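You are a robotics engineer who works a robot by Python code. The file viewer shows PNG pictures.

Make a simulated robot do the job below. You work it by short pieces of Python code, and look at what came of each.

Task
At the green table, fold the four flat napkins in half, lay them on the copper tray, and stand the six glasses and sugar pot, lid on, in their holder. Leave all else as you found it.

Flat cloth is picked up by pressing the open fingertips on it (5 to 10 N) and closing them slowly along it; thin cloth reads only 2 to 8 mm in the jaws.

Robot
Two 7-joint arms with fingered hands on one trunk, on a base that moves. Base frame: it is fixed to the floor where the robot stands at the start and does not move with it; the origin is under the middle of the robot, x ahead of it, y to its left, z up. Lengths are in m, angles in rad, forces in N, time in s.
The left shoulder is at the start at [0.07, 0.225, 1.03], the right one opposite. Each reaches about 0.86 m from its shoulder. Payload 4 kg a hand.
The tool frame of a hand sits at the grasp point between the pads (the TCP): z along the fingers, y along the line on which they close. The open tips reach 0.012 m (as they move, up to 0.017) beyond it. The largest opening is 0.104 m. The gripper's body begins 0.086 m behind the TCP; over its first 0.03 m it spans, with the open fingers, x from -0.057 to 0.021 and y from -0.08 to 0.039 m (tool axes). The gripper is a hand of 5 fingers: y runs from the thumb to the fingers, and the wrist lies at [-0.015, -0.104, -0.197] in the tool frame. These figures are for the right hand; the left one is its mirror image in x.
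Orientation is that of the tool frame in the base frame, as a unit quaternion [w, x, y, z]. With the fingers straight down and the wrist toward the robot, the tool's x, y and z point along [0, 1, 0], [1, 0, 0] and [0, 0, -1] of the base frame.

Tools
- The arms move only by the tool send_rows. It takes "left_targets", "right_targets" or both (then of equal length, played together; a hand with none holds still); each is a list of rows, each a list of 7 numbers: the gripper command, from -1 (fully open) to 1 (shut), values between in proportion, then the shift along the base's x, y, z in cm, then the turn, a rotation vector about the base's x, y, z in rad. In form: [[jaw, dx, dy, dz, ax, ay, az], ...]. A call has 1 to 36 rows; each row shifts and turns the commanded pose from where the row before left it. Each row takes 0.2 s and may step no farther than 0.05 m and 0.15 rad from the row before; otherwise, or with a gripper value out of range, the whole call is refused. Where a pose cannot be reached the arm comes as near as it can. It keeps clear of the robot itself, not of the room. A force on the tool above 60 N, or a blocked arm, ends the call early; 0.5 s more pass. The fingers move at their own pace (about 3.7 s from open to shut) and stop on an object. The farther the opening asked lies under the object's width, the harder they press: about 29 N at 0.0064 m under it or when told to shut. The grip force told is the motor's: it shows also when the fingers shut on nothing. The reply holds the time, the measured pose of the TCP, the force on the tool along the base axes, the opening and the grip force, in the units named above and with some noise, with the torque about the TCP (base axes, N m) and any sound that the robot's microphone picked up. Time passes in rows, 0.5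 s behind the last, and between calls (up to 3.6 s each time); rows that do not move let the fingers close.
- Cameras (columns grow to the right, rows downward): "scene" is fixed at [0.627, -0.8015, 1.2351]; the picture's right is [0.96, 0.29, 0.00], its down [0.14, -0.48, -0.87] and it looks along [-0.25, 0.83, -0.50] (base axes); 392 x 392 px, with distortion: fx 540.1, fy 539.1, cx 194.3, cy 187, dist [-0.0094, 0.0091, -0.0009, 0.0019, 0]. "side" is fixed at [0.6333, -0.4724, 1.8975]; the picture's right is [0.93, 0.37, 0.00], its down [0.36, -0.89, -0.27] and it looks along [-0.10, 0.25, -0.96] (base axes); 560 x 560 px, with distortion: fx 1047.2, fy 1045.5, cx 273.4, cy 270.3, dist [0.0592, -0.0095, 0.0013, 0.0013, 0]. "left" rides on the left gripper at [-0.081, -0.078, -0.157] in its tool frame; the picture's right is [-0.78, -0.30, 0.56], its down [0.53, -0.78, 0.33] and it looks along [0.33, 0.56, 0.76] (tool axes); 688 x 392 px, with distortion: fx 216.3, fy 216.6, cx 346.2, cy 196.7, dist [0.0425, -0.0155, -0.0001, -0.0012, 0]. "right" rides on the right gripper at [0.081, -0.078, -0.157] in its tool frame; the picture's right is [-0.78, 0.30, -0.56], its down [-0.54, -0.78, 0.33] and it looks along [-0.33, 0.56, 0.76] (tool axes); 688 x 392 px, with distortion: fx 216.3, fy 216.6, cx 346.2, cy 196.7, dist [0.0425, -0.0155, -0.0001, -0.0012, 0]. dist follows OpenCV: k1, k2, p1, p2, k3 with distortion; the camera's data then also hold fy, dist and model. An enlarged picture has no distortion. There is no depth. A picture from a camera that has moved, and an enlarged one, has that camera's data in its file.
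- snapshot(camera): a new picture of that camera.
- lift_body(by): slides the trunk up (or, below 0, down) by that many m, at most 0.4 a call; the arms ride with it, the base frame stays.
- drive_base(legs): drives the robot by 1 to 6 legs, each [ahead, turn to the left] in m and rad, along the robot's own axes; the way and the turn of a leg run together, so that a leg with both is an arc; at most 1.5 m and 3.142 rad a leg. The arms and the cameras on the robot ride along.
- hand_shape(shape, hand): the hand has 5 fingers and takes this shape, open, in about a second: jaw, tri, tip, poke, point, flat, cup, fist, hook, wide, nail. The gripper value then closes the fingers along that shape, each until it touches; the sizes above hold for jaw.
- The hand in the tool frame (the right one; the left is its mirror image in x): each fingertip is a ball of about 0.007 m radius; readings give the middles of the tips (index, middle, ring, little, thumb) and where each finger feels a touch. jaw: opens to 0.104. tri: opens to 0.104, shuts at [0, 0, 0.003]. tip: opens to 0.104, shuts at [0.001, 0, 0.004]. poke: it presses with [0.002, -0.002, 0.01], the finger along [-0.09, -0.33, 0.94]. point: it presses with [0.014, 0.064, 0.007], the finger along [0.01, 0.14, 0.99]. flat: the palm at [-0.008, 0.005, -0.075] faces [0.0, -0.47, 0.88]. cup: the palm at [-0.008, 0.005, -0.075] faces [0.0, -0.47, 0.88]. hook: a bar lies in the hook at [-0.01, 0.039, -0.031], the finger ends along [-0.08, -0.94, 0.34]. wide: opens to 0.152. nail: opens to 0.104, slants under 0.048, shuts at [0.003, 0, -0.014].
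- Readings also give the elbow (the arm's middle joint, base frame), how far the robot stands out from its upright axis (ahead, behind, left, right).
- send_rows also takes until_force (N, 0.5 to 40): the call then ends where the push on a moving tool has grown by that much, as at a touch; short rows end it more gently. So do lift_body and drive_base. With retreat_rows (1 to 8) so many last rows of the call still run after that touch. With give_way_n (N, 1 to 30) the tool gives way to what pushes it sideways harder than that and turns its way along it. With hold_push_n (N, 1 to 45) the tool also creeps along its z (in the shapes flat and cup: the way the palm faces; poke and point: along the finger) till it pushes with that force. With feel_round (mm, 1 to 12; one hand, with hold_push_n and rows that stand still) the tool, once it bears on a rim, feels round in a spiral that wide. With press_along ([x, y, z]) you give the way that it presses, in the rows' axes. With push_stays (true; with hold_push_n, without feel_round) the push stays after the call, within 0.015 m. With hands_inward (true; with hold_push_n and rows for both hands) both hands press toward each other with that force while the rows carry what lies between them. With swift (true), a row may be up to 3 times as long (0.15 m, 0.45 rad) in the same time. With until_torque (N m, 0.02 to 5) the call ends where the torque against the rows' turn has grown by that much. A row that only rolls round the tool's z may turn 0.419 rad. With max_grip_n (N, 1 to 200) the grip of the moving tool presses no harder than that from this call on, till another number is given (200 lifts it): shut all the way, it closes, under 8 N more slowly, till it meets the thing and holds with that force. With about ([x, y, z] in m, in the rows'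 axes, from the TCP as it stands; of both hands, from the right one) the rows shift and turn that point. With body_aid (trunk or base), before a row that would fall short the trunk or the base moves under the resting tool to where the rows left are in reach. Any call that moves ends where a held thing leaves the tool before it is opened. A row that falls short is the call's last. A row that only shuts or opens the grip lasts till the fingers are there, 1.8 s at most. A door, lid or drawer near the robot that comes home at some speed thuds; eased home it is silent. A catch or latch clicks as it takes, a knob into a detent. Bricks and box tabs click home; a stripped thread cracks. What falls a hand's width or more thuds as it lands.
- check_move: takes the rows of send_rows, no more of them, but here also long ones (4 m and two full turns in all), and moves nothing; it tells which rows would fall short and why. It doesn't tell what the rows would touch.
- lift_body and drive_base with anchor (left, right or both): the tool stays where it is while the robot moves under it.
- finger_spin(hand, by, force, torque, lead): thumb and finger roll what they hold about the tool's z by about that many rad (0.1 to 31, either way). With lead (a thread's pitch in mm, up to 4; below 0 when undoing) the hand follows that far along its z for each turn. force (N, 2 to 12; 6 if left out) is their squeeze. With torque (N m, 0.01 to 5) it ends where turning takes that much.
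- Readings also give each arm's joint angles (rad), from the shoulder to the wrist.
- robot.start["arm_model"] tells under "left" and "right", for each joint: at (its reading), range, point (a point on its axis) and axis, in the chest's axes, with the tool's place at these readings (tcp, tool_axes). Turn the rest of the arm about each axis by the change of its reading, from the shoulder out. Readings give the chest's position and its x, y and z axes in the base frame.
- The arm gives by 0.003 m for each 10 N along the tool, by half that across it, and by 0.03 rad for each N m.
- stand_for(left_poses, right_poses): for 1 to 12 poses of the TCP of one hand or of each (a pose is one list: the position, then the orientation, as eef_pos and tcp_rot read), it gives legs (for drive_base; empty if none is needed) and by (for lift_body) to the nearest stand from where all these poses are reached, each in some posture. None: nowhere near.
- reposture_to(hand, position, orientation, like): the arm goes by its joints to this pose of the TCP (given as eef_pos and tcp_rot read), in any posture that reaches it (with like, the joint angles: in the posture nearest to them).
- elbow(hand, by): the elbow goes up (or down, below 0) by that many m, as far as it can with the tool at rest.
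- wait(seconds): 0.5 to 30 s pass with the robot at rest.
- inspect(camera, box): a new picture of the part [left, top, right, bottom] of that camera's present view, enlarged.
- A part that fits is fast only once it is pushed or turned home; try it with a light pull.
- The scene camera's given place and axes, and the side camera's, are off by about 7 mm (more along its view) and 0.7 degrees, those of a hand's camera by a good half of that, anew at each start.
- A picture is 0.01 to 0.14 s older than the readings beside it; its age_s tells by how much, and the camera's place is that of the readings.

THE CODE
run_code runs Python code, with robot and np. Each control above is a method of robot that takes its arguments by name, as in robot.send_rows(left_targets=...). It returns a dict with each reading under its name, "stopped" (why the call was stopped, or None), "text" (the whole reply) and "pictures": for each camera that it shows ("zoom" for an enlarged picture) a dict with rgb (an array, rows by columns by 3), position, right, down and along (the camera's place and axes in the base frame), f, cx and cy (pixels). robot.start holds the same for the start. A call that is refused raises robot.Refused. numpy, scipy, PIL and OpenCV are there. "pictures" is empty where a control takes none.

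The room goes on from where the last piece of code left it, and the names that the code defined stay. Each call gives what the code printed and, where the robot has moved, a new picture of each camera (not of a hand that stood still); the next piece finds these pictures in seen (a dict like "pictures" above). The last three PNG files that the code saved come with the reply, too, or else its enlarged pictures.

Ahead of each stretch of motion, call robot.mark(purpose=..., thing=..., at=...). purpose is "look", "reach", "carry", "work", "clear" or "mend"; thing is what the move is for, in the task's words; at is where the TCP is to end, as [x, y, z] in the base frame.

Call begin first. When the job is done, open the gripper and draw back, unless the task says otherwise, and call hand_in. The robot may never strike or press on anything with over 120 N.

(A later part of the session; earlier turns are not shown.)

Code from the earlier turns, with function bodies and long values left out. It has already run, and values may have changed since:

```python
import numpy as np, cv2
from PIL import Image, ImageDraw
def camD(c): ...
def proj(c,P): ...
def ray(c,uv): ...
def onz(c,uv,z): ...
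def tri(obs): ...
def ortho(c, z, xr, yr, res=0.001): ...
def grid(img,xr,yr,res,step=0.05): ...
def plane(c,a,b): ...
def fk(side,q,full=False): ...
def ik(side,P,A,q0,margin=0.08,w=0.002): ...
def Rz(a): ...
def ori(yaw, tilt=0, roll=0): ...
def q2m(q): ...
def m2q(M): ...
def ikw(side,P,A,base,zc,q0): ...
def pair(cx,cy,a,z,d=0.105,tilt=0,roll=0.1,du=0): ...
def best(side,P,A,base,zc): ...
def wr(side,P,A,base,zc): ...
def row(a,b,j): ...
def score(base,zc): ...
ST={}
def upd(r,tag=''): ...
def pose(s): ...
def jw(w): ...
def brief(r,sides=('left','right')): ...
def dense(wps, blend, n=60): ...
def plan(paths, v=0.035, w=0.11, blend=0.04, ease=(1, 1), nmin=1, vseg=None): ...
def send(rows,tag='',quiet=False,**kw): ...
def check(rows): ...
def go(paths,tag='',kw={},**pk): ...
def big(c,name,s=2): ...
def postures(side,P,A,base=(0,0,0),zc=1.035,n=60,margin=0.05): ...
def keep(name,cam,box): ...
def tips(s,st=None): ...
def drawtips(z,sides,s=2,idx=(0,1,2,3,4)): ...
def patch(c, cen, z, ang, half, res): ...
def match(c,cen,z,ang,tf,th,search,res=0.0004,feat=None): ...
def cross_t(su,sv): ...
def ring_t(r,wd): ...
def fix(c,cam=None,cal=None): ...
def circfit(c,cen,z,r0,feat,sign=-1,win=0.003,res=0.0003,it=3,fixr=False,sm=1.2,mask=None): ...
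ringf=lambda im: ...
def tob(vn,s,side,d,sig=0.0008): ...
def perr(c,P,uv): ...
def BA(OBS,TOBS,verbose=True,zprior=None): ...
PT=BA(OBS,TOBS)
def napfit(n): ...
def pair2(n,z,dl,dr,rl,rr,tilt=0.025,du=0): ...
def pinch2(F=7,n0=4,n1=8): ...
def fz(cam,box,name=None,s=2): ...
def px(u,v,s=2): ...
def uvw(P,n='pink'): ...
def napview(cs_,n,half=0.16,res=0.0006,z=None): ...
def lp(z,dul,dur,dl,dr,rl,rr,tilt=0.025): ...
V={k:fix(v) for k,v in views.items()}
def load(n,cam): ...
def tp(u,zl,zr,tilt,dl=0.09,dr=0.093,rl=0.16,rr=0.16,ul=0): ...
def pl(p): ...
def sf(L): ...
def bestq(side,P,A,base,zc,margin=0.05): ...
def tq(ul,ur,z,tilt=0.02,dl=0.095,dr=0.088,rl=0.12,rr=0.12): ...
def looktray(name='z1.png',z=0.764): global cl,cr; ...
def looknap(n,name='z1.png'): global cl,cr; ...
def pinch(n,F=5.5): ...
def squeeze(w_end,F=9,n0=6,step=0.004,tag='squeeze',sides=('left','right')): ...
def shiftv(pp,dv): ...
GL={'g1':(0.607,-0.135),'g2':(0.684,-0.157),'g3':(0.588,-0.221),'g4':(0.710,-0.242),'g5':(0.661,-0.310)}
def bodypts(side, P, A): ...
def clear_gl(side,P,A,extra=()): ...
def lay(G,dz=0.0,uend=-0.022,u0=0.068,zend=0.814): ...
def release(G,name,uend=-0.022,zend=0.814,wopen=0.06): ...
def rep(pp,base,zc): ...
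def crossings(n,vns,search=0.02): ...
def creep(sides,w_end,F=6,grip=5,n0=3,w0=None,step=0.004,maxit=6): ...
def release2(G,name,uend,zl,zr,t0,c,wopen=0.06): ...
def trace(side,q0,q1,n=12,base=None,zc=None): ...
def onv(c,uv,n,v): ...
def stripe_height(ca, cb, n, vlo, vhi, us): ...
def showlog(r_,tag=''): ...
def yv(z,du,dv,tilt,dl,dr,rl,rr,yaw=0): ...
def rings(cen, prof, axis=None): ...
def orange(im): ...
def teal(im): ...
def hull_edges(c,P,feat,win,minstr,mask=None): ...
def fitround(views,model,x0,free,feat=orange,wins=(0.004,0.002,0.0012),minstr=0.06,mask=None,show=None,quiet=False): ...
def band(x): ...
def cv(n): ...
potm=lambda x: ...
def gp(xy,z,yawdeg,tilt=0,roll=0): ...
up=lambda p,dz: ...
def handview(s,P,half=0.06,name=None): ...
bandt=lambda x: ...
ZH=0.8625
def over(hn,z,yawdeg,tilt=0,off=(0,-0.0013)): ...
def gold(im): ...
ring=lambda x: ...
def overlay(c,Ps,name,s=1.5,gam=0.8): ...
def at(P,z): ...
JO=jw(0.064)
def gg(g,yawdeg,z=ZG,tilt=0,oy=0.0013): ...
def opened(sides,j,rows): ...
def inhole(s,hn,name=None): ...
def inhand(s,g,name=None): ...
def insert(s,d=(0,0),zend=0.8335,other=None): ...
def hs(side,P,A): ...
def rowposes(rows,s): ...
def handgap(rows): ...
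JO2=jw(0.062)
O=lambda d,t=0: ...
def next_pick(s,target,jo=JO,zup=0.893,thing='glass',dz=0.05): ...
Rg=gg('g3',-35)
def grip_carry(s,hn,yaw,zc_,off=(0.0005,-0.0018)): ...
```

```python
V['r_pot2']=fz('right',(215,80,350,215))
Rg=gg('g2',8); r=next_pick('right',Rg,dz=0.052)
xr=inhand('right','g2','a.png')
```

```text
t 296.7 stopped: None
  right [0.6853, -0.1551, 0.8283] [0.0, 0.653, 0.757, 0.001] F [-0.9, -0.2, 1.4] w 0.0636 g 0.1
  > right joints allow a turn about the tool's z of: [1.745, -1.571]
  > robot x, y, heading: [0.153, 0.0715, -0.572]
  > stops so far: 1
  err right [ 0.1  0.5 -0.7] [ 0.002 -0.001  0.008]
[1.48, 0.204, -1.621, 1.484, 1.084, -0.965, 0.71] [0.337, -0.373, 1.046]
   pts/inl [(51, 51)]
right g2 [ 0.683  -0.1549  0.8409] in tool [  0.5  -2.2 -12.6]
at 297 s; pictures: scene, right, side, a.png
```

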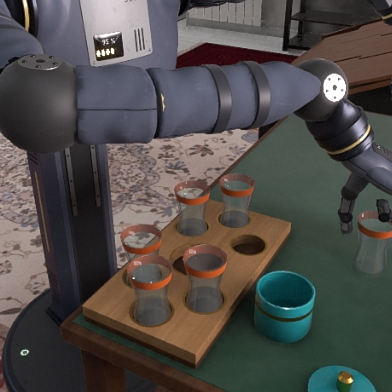

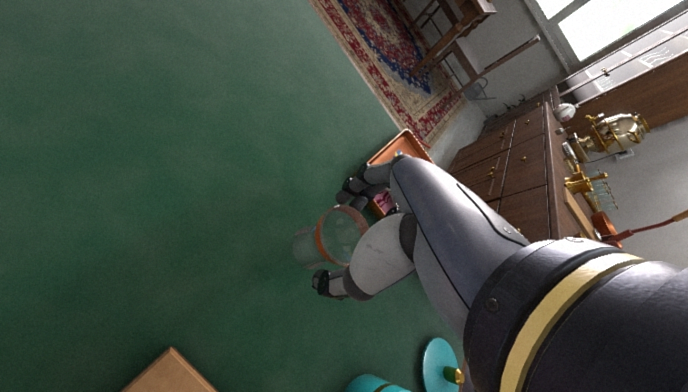

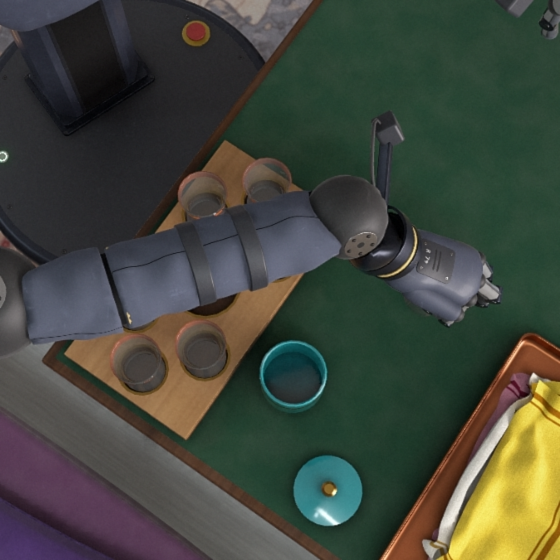

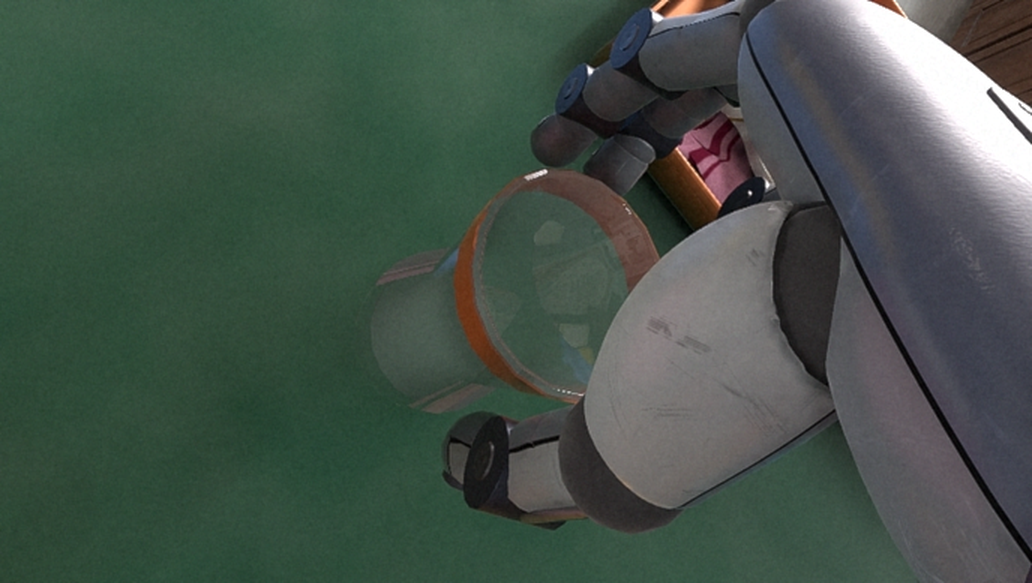

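```python
xr=grip_carry('right','hB',22,0.882,off=(0.0,-0.0018))
```

```text
l w 0.0619 g 0.0 Fz -2.3 tilt 0.001 roll 0.004 z [161.6 161.4 220.5 228.3 161.8] y [ 38.6  38.1  -6.6  -8.4 -39.2] touch []
   r w 0.0374 g 10.5 Fz 1.5 tilt 0.002 roll 0.001 z [ 64.4  65.6 127.8 134.8  66.9] y [ 24.4  24.5  -6.5  -8.1 -27.6] touch [0, 1, 4]
t 301.5 stopped: None
  right [0.517, -0.1809, 0.8632] [0.001, 0.56, 0.829, 0.0] F [-1.9, -0.3, 1.1] w 0.0374 g 10.2
  > right_touch: [[0.0064, 0.0187, 0.0029], [-0.0076, 0.0187, 0.0034], -, -, [-0.0013, -0.0227, 0.0005]]
  > right joints allow a turn about the tool's z of: [2.269, -3.491]
  > robot x, y, heading: [0.153, 0.0715, -0.572]
  > stops so far: 1
  err right [ 0.1 -0.4  0.7] [-0.001 -0.002 -0.001]
[1.527, 0.667, -1.593, 2.128, 1.157, -0.997, 0.621] [0.215, -0.462, 1.064]
right hB glass in tool [ -1.2  -0.6 -12.1] glass-PT [ 1.6 -1.1] hole-PT [0.2 0.5] top 0.8753
at 302 s; pictures: scene, right, side, a.png
```

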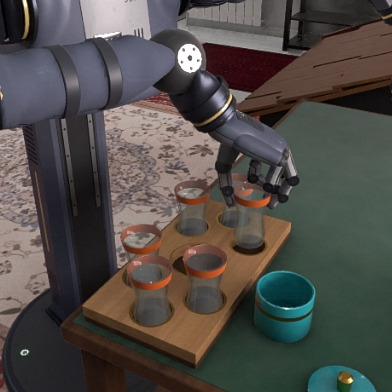

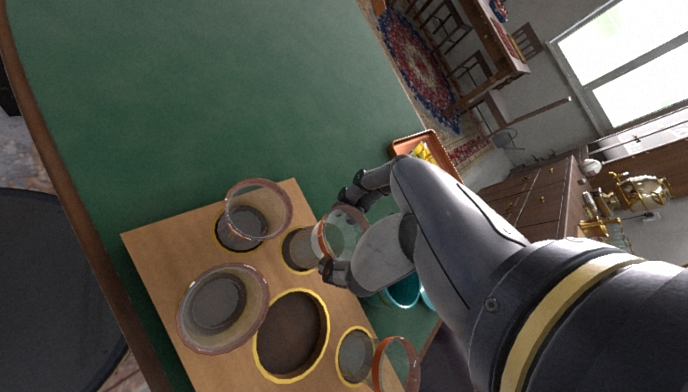

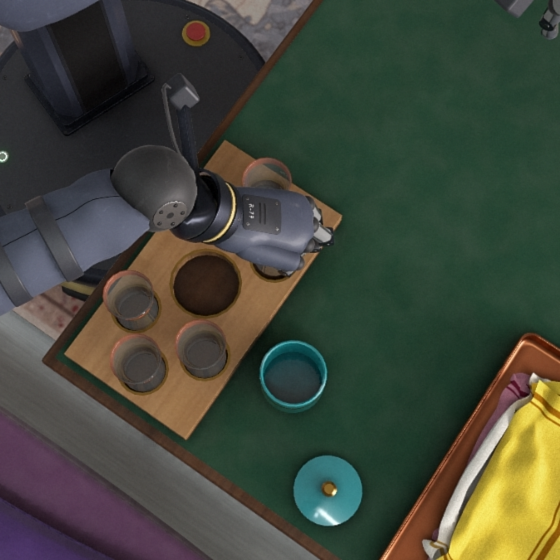

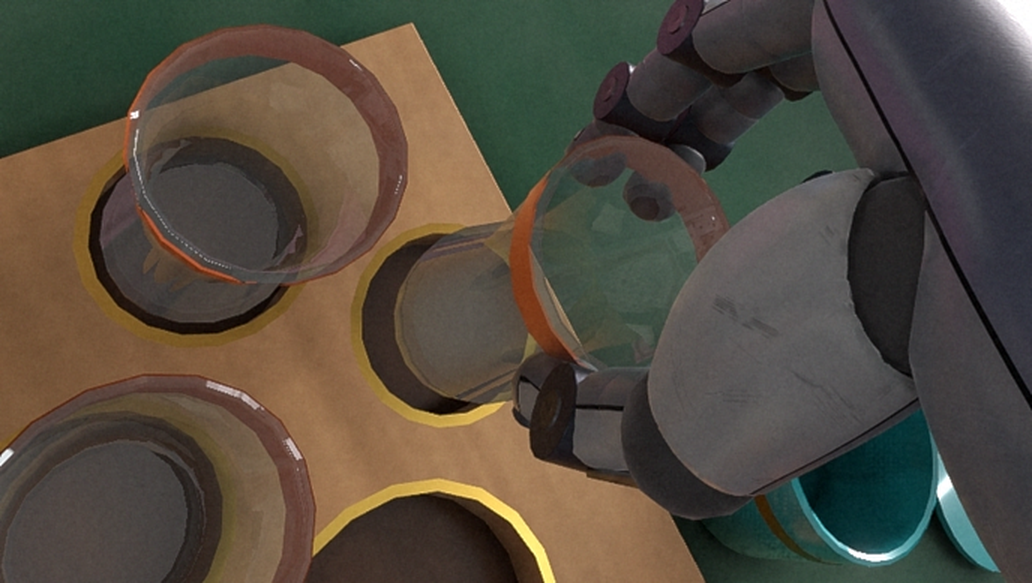

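```python
r=insert('right',(-0.0014,0.0019),zend=0.835)
xr=inhole('right','hB','a.png')
# measure pot and lid while standing
V['sc_pot']=fz('scene',(245,260,325,345)); V['sd_pot']=fz('side',(245,325,345,425)); V['sd_lid']=fz('side',(280,440,380,540),'b.png',1.5); V['sc_lid']=fz('scene',(300,327,380,392),'c.png',2.2)
```

```text
303.6 stopped in row 6 (right hand): the force on the tool changed by as muc [0.5157, -0.1788, 0.8377]
   l w 0.0619 g 0.0 Fz -1.6 tilt 0.001 roll 0.004 z [161.6 161.4 220.5 228.3 161.8] y [ 38.6  38.1  -6.6  -8.4 -39.2] touch []
   r w 0.035 g 10.7 Fz 3.3 tilt 0.001 roll -0.002 z [ 74.3  74.5 144.2 149.4  76.2] y [ 21.5  24.3  -4.9  -6.  -27.6] touch [0, 1, 4]
right hB glass in tool [ -1.2  -0.8 -12.7] glass-PT [0.1 0.9] hole-PT [-0.   0.5] top 0.8504
at 304 s; pictures: scene, right, side, a.png, b.png, c.png
```

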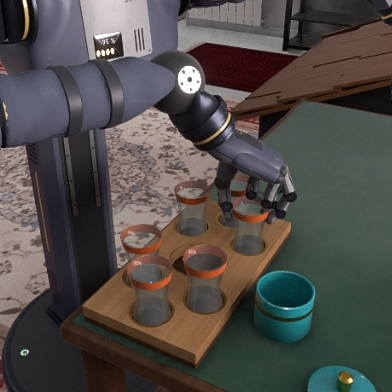

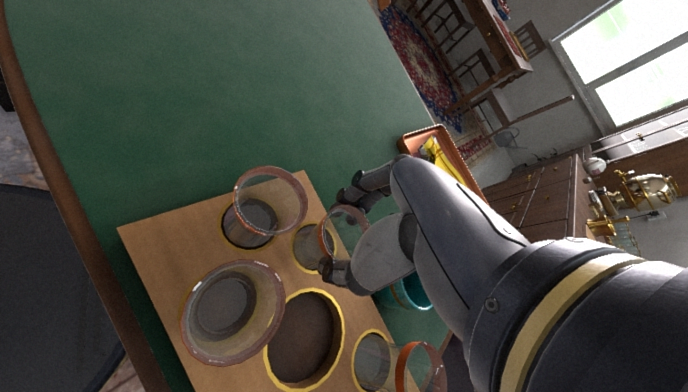

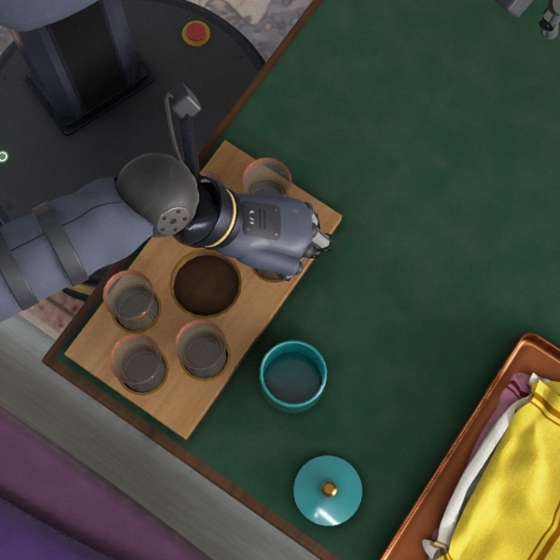

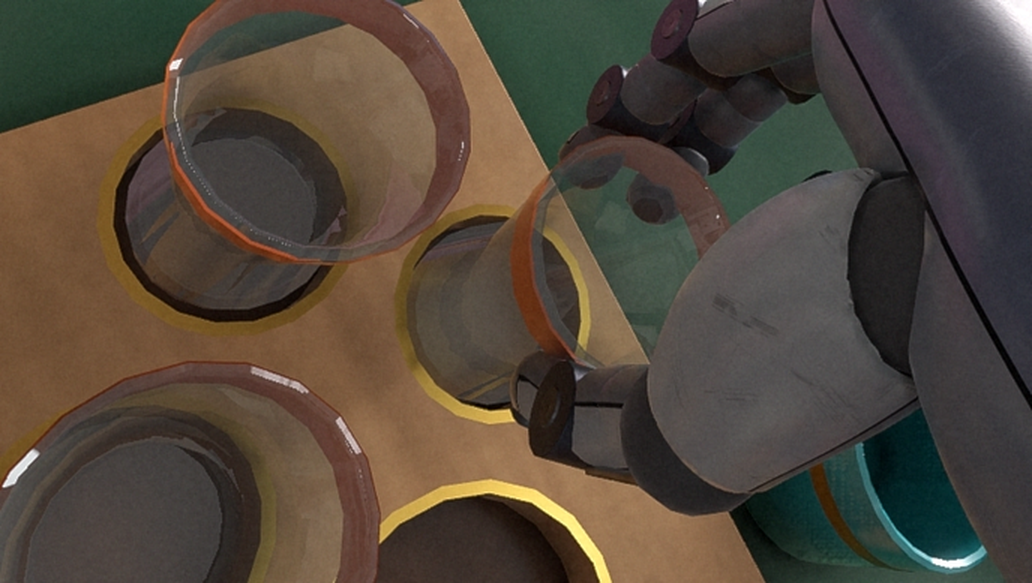

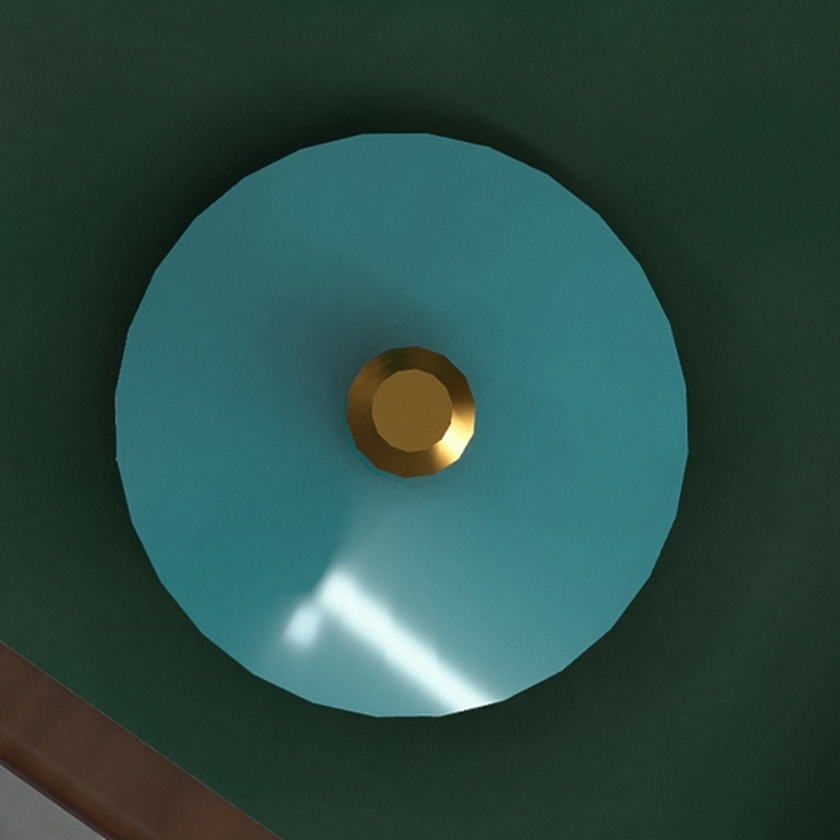

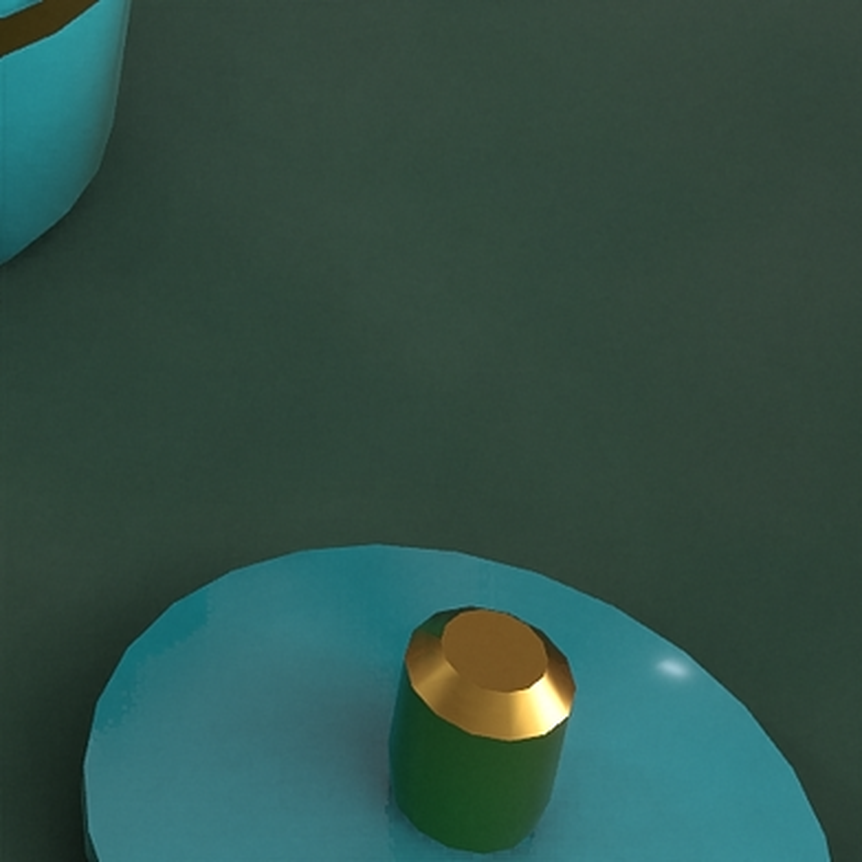

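```python
def teal2(im): return (im[...,2]+im[...,1]-2*im[...,0])/(im.sum(2)/3+60)+ (im[...,2]-im[...,1])/(im.sum(2)/3+25)
potm=lambda x:rings(x[:3],[(0,x[3]),(-x[4],x[3]),(-x[5],x[6])])
x=fitround([V[k] for k in('sc_pot','sd_pot','r_pot','r_pot2','l_lid')],potm,[0.5832,-0.2961,0.8135,0.0345,0.047,0.0545,0.030],range(7),feat=teal,wins=(0.003,0.0015,0.001),minstr=0.04,show='a.png'); print('pot',x); POT=x
lidm=lambda x:rings(x[:3],[(0,x[3]),(-x[4],x[3])])
x=fitround([V[k] for k in('sc_lid','sd_lid','r_lid','r_pot2','r_tz','l_lid')],lidm,[0.662,-0.392,0.77,0.0365,0.002],range(5),feat=teal,wins=(0.005,0.002,0.001),show='b.png'); print('lid',x); LID=x
def warm(im): return (im[...,0]+im[...,1]*0.5-1.5*im[...,2])/(im.sum(2)/3+25)
knobm=lambda x:rings(x[:3],[(0,x[4]),(-x[5],x[3]),(-x[6],x[3])])
x=fitround([V[k] for k in('sc_lid','sd_lid','r_lid','r_pot2','r_tz','l_lid')],knobm,[LID[0],LID[1],0.796,0.008,0.005,0.003,0.02],range(7),feat=warm,wins=(0.003,0.0015,0.001),show='c.png'); print('knob',x); KNOB=x
```

```text
pts/inl [(74, 66), (74, 61), (65, 65), (54, 33), (43, 23)]
pot [ 0.5834 -0.2971  0.8144  0.0352  0.0416  0.0533  0.034 ]
   pts/inl [(35, 29), (51, 22), (62, 41), (68, 55), (58, 57), (38, 21)]
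lid [ 0.6604 -0.3922  0.7703  0.0365  0.0031]
   pts/inl [(67, 65), (65, 59), (59, 48), (62, 28), (59, 53), (53, 26)]
knob [ 0.6606 -0.3916  0.7932  0.0064  0.0079  0.002   0.0172]
at 304 s; pictures: a.png, b.png, c.png
```

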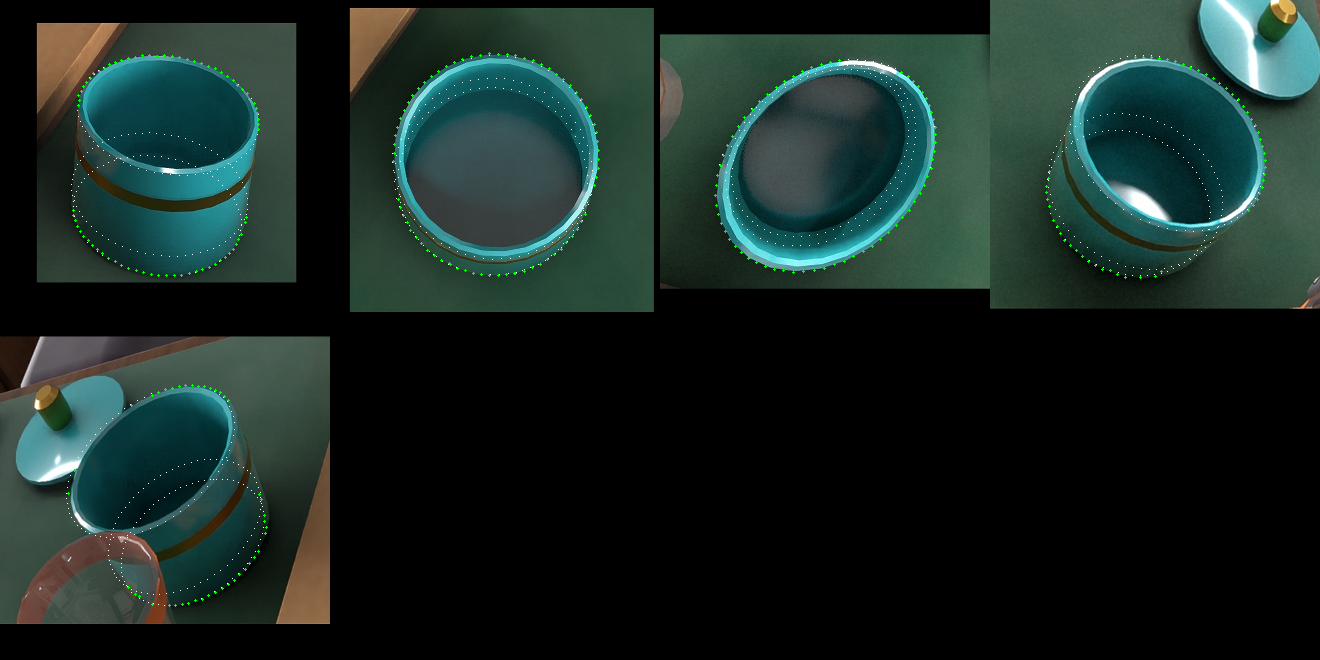

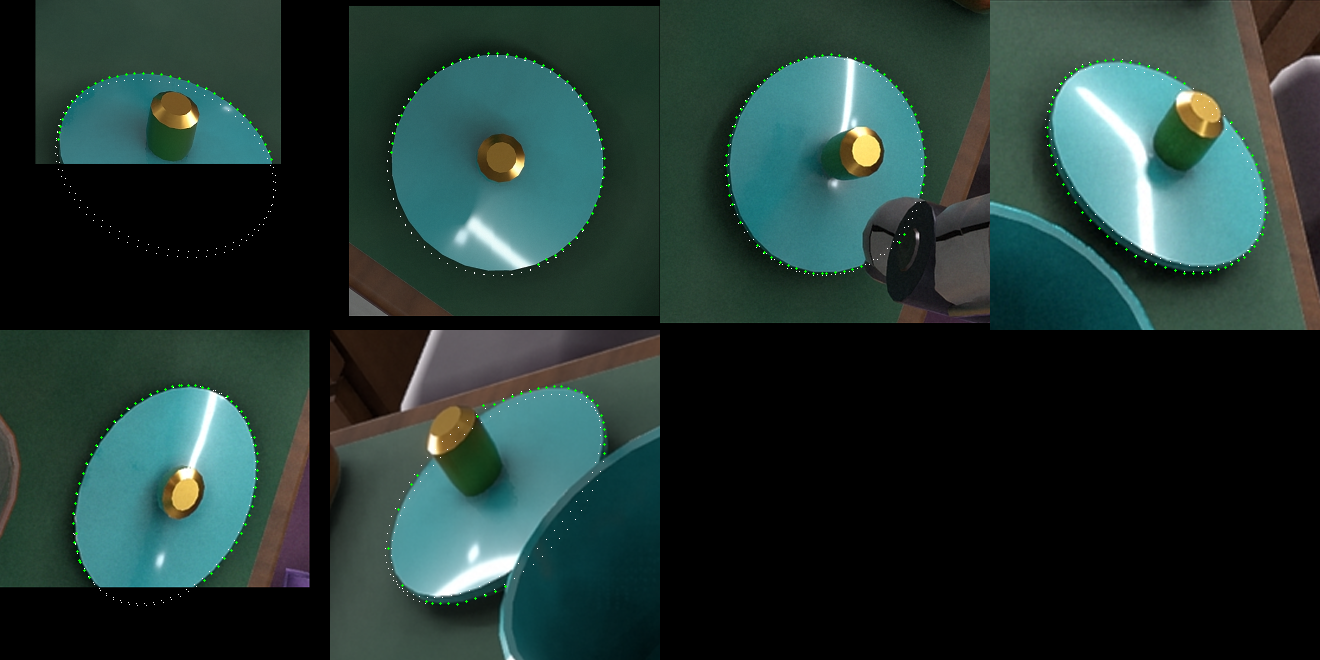

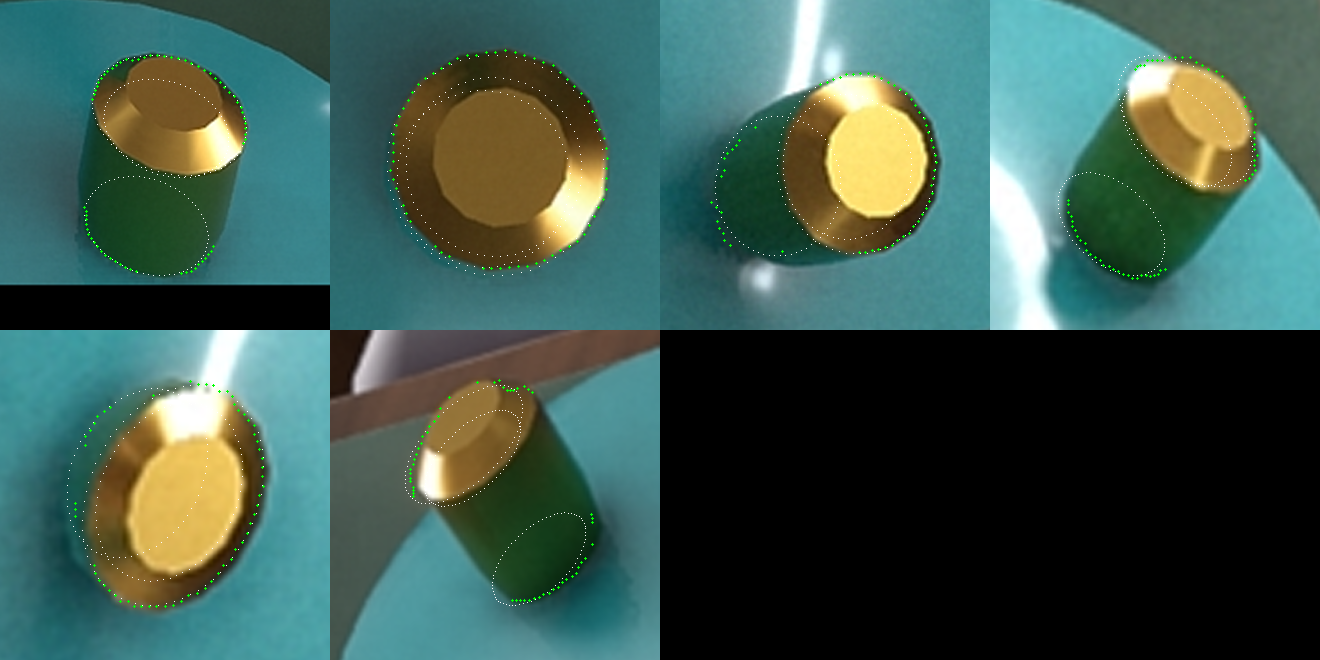

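```python
zs=fz('scene',(205,140,310,235))
P,A=pose('right')
def toolgrid(c,P,A,x,name,s=2.4):
    im=Image.fromarray((255*(c['rgb']/255.)**0.7).astype('u1')); im=im.resize((int(im.width*s),int(im.height*s)),Image.LANCZOS); d=ImageDraw.Draw(im,'RGBA')
    f=lambda p:[tuple(q) for q in (proj(c,np.array(p)@A.T+P)+0.5)*s-0.5]
    for z in np.arange(-0.08,-0.01,0.01): L=f([[x,-0.04,z],[x,0.07,z]]); d.line(L,fill=(0,255,255,140)); d.text(L[1],'%.2f'%z,fill=(255,255,0,255))
    for y in np.arange(-0.04,0.071,0.01): L=f([[x,y,-0.08],[x,y,-0.02]]); d.line(L,fill=(0,255,255,140)); d.text(L[1],'%.2f'%y,fill=(255,255,0,255))
    for t in ST['right_fingertips']: q=f([t])[0]; d.ellipse([q[0]-3,q[1]-3,q[0]+3,q[1]+3],fill=(255,0,0,255))
    im.save(name)
toolgrid(zs,P,A,-0.05,'a.png'); print(ST['right_fingertips'])
zd=fz('side',(230,185,345,300),'b.png',1.5)
```

```text
[[0.0103, 0.0215, 0.0037], [-0.0093, 0.0243, 0.0035], [-0.0245, -0.0049, -0.0662], [-0.0372, -0.006, -0.0713], [0.0002, -0.0276, 0.0018]]
at 304 s; pictures: a.png, b.png
```

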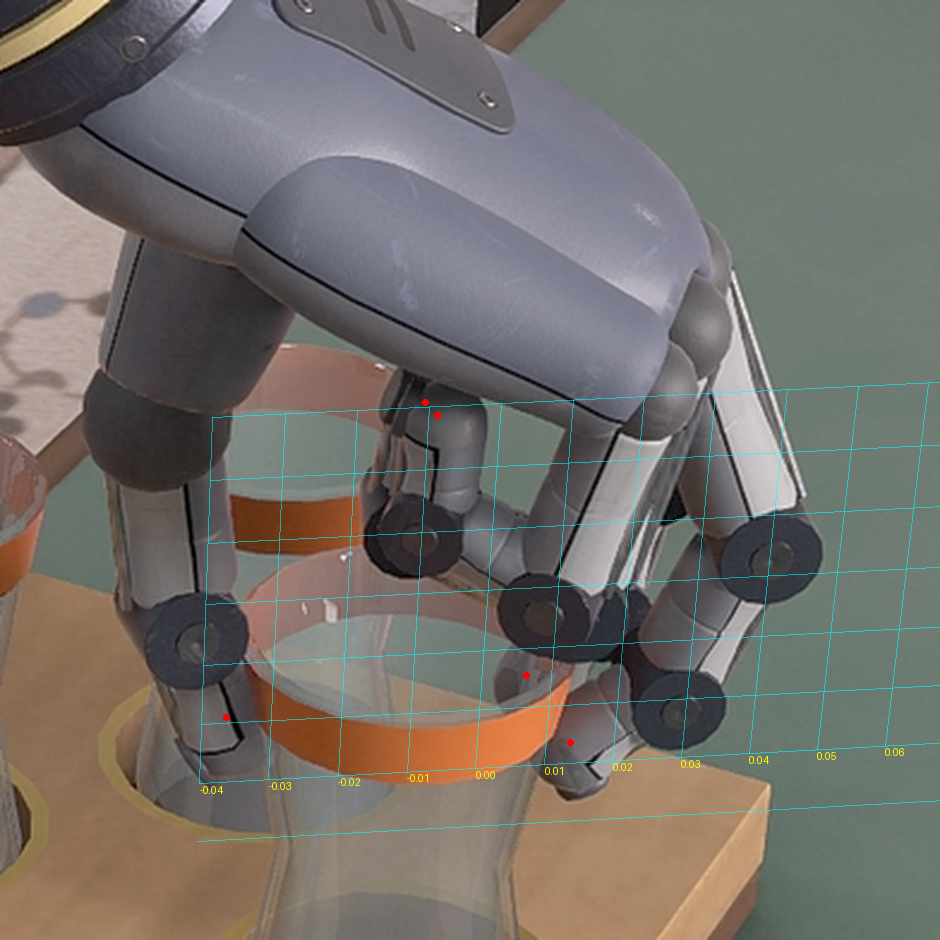

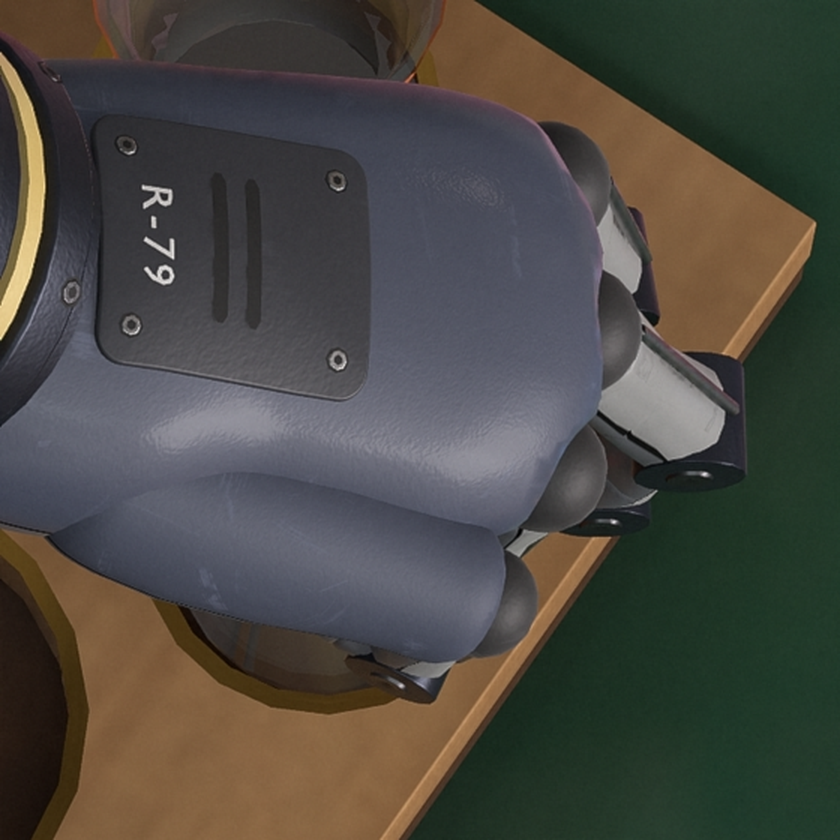

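```python
PC=np.array([0.5833,-0.2973]); AP=ori(np.radians(-17),0,-0.08); ZP=0.8085
Rg=(np.r_[PC+0.0013*AP[:2,1],ZP],AP)
r=next_pick('right',Rg,jo=jw(0.083),thing='sugar pot',dz=0.075)
P,A=pose('right'); c=handview('right',np.r_[PC,0.795],0.075,'a.png')
x=fitround([c],potm,POT,[0,1],feat=teal,wins=(0.003,0.0015,0.001),minstr=0.04,show='b.png'); print(x[:3],np.round((np.r_[x[:2],0.805]-P)@A*1000,1)); print(tips('right'))
```

```text
t 308.8 stopped: None
  right [0.5842, -0.2973, 0.8084] [0.024, 0.804, 0.594, -0.034] F [-0.3, 0.9, 0.3] w 0.0823 g 0.1
  > right joints allow a turn about the tool's z of: [2.269, -3.491]
  > robot x, y, heading: [0.153, 0.0715, -0.572]
  > stops so far: 1
  err right [-0.3  0.4 -0.1] [-0.003  0.003 -0.002]
[1.464, 0.585, -1.67, 1.848, 0.819, -1.197, 1.138] [0.238, -0.45, 1.044]
   pts/inl [(43, 36)]
[ 0.5829 -0.2965  0.8144] [ 0.7 -1.4  3.4]
[[ 0.6328 -0.3035  0.8032]
 [ 0.6269 -0.319   0.8053]
 [ 0.5719 -0.3141  0.8662]
 [ 0.567  -0.3232  0.873 ]
 [ 0.5366 -0.2836  0.8047]]
at 309 s; pictures: scene, right, side, a.png, b.png
```

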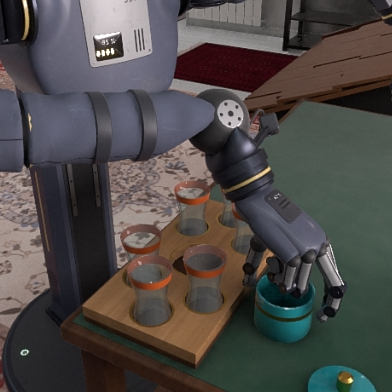

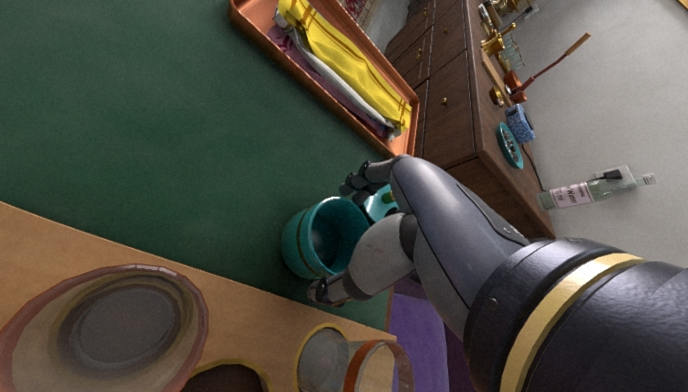

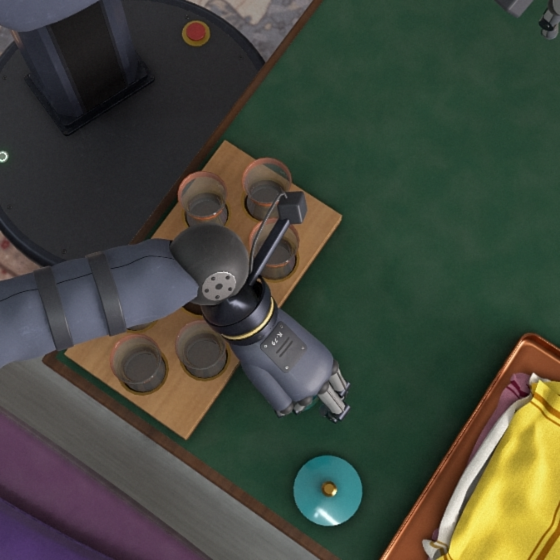

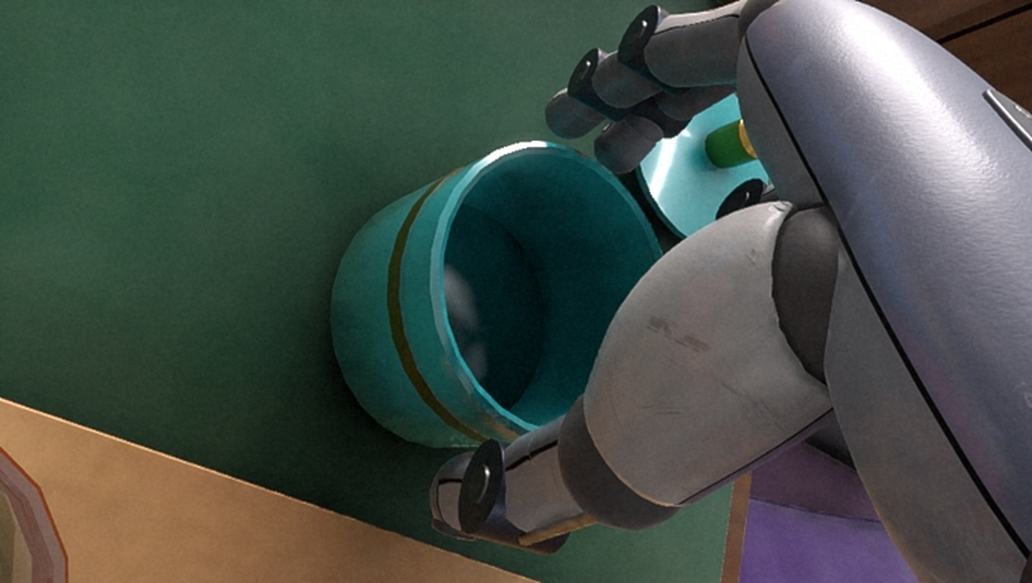

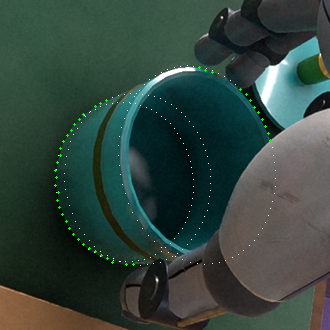

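```python
r=send({'right_targets':[[1,0,0,0,0,0,0]]},'grip',quiet=True,max_grip_n=13); showlog(r)
assert 0.052<r['right_gripper_width']<0.07
P,A=pose('right'); c=handview('right',np.r_[PC,0.795],0.075)
x=fitround([c],potm,POT,[0,1],feat=teal,wins=(0.003,0.0015,0.001),minstr=0.04); off=x[:2]-P[:2]; print(off*1000)
assert np.linalg.norm(off)<0.005
T=np.r_[PT['hP'][:2]-off,0.8415]
robot.mark(purpose='carry',thing='sugar pot',at=[float(v) for v in at(T,0.819)])
r=go({'right':[(at(P,0.922),A,1),(at(T,0.922),A,1),(at(T,0.875),A,1),(T,A,1)]},'carry_pot',vseg=[0.022,0.028,0.018,0.011],blend=[0,0.02,0.018,0,0])
print(r['right_joint angles'],r['right_elbow']); showlog(r)
P,A=pose('right'); c=handview('right',P+[0,0,-0.025],0.085,'a.png')
x0=POT.copy(); x0[:2]=P[:2]+off; x0[2]=POT[2]+P[2]-ZP
potmt=lambda x:rings(x[:3],[(0,x[3]),(-x[4],x[3]),(-x[5],x[6])],axis=x[7:9])
x=fitround([c],potm,x0,[0,1],feat=teal,wins=(0.003,0.0015,0.001),minstr=0.04,show='b.png'); print('pot-PT',(x[:2]-PT['hP'][:2])*1000)
zs=fz('scene',(160,190,250,290),'c.png',2.4)
```

```text
l w 0.0619 g 0.0 Fz -1.7 tilt 0.001 roll 0.004 z [161.5 161.3 220.4 228.2 161.7] y [ 38.6  38.1  -6.6  -8.4 -39.2] touch []
   r w 0.061 g 13.2 Fz 0.3 tilt -0.002 roll -0.083 z [ 43.3  45.1 110.9 117.2  45.9] y [ 36.9  36.6  -6.9  -8.2 -39.7] touch [0, 1, 4]
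   pts/inl [(47, 34)]
[-0.6898 -0.2393]
t 314.6 stopped: None
  right [0.457, -0.2354, 0.8422] [0.024, 0.804, 0.594, -0.034] F [-0.2, 1.3, -0.3] w 0.0619 g 12.7
  > right_touch: [[0.0072, 0.0319, 0.0042], [-0.0078, 0.0321, 0.0043], -, -, [-0.0007, -0.0345, 0.003]]
  > right joints allow a turn about the tool's z of: [1.571, -4.189]
  > robot x, y, heading: [0.153, 0.0715, -0.572]
  > stops so far: 1
  err right [ 0.3 -0.2  0.7] [0. 0. 0.]
[1.513, 0.723, -1.679, 2.377, 0.784, -1.473, 1.419] [0.198, -0.468, 1.06]
   l w 0.0619 g 0.1 Fz -1.9 tilt 0.001 roll 0.004 z [161.6 161.4 220.5 228.3 161.8] y [ 38.6  38.1  -6.6  -8.4 -39.2] touch []
   r w 0.0619 g 12.7 Fz -0.3 tilt -0.002 roll -0.083 z [ 77.5  79.3 149.9 156.   80.1] y [ 36.9  36.6  -4.1  -4.3 -39.7] touch [0, 1, 4]
   pts/inl [(29, 22)]
pot-PT [-0.0896 -0.0613]
at 315 s; pictures: scene, right, side, a.png, b.png, c.png
```

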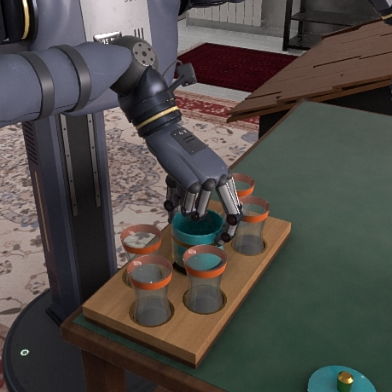

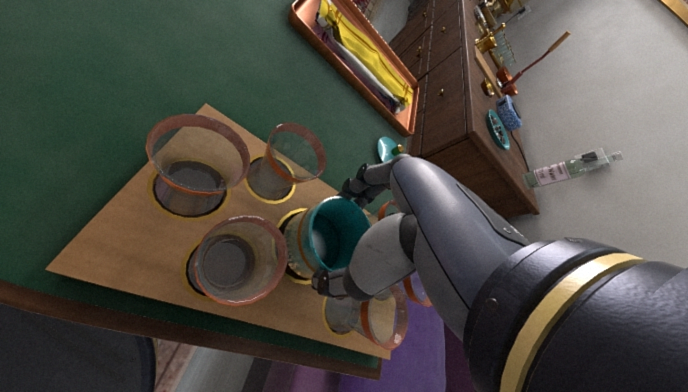

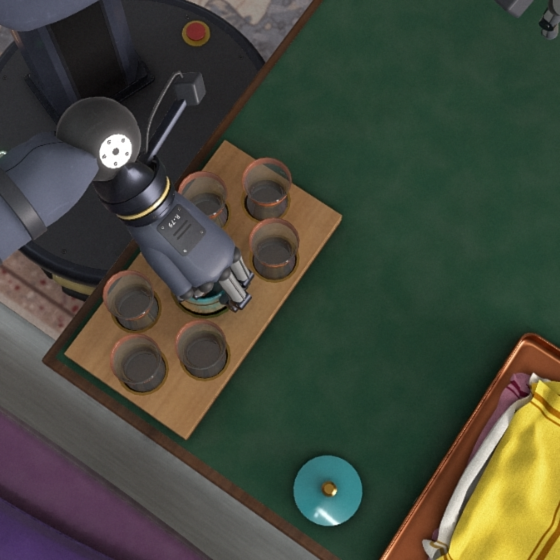

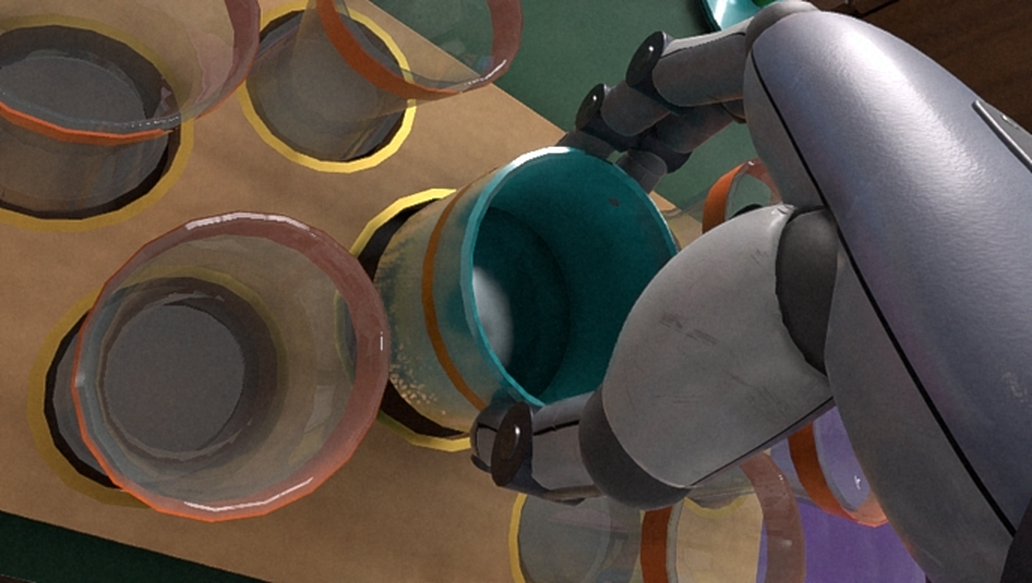

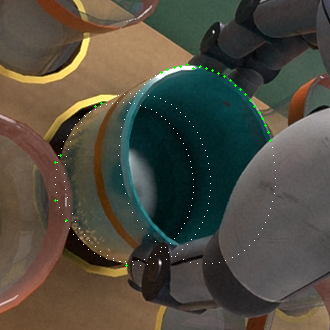

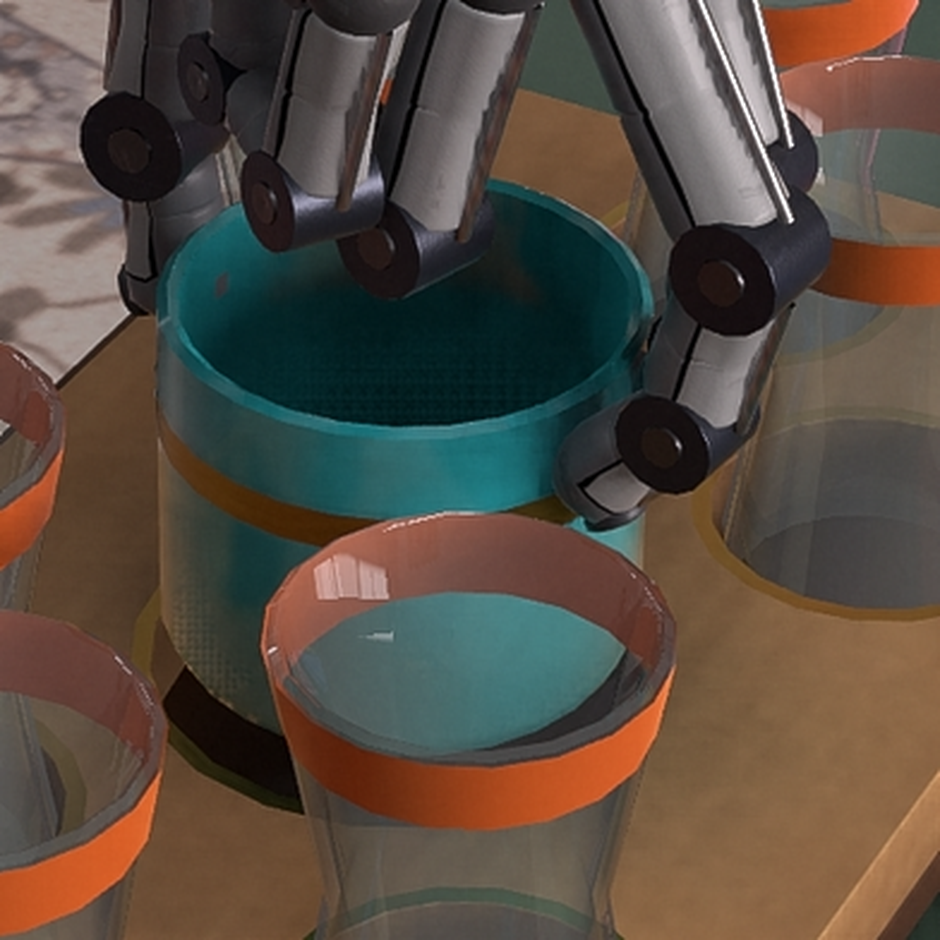

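```python
P,A=pose('right'); print(P,ST['time_s'],ST['right_gripper_width'])
xp=POT.copy(); xp[:2]=PT['hP'][:2]; xp[2]=POT[2]+P[2]-ZP
c=handview('right',P+[0,0,-0.025],0.06)
M_=[(potm(xp),(255,255,0)),(rings(PT['hP'],[(0,0.0398),(0,0.0369)]),(255,255,255))]
overlay(c,M_,'a.png',1.5,0.7)
zs=fz('scene',(160,195,245,285)); overlay(zs,M_,'b.png',2.4,0.7)
```

```text
[ 0.457  -0.2354  0.8422] 314.6 0.0619
at 315 s; pictures: a.png, b.png
```

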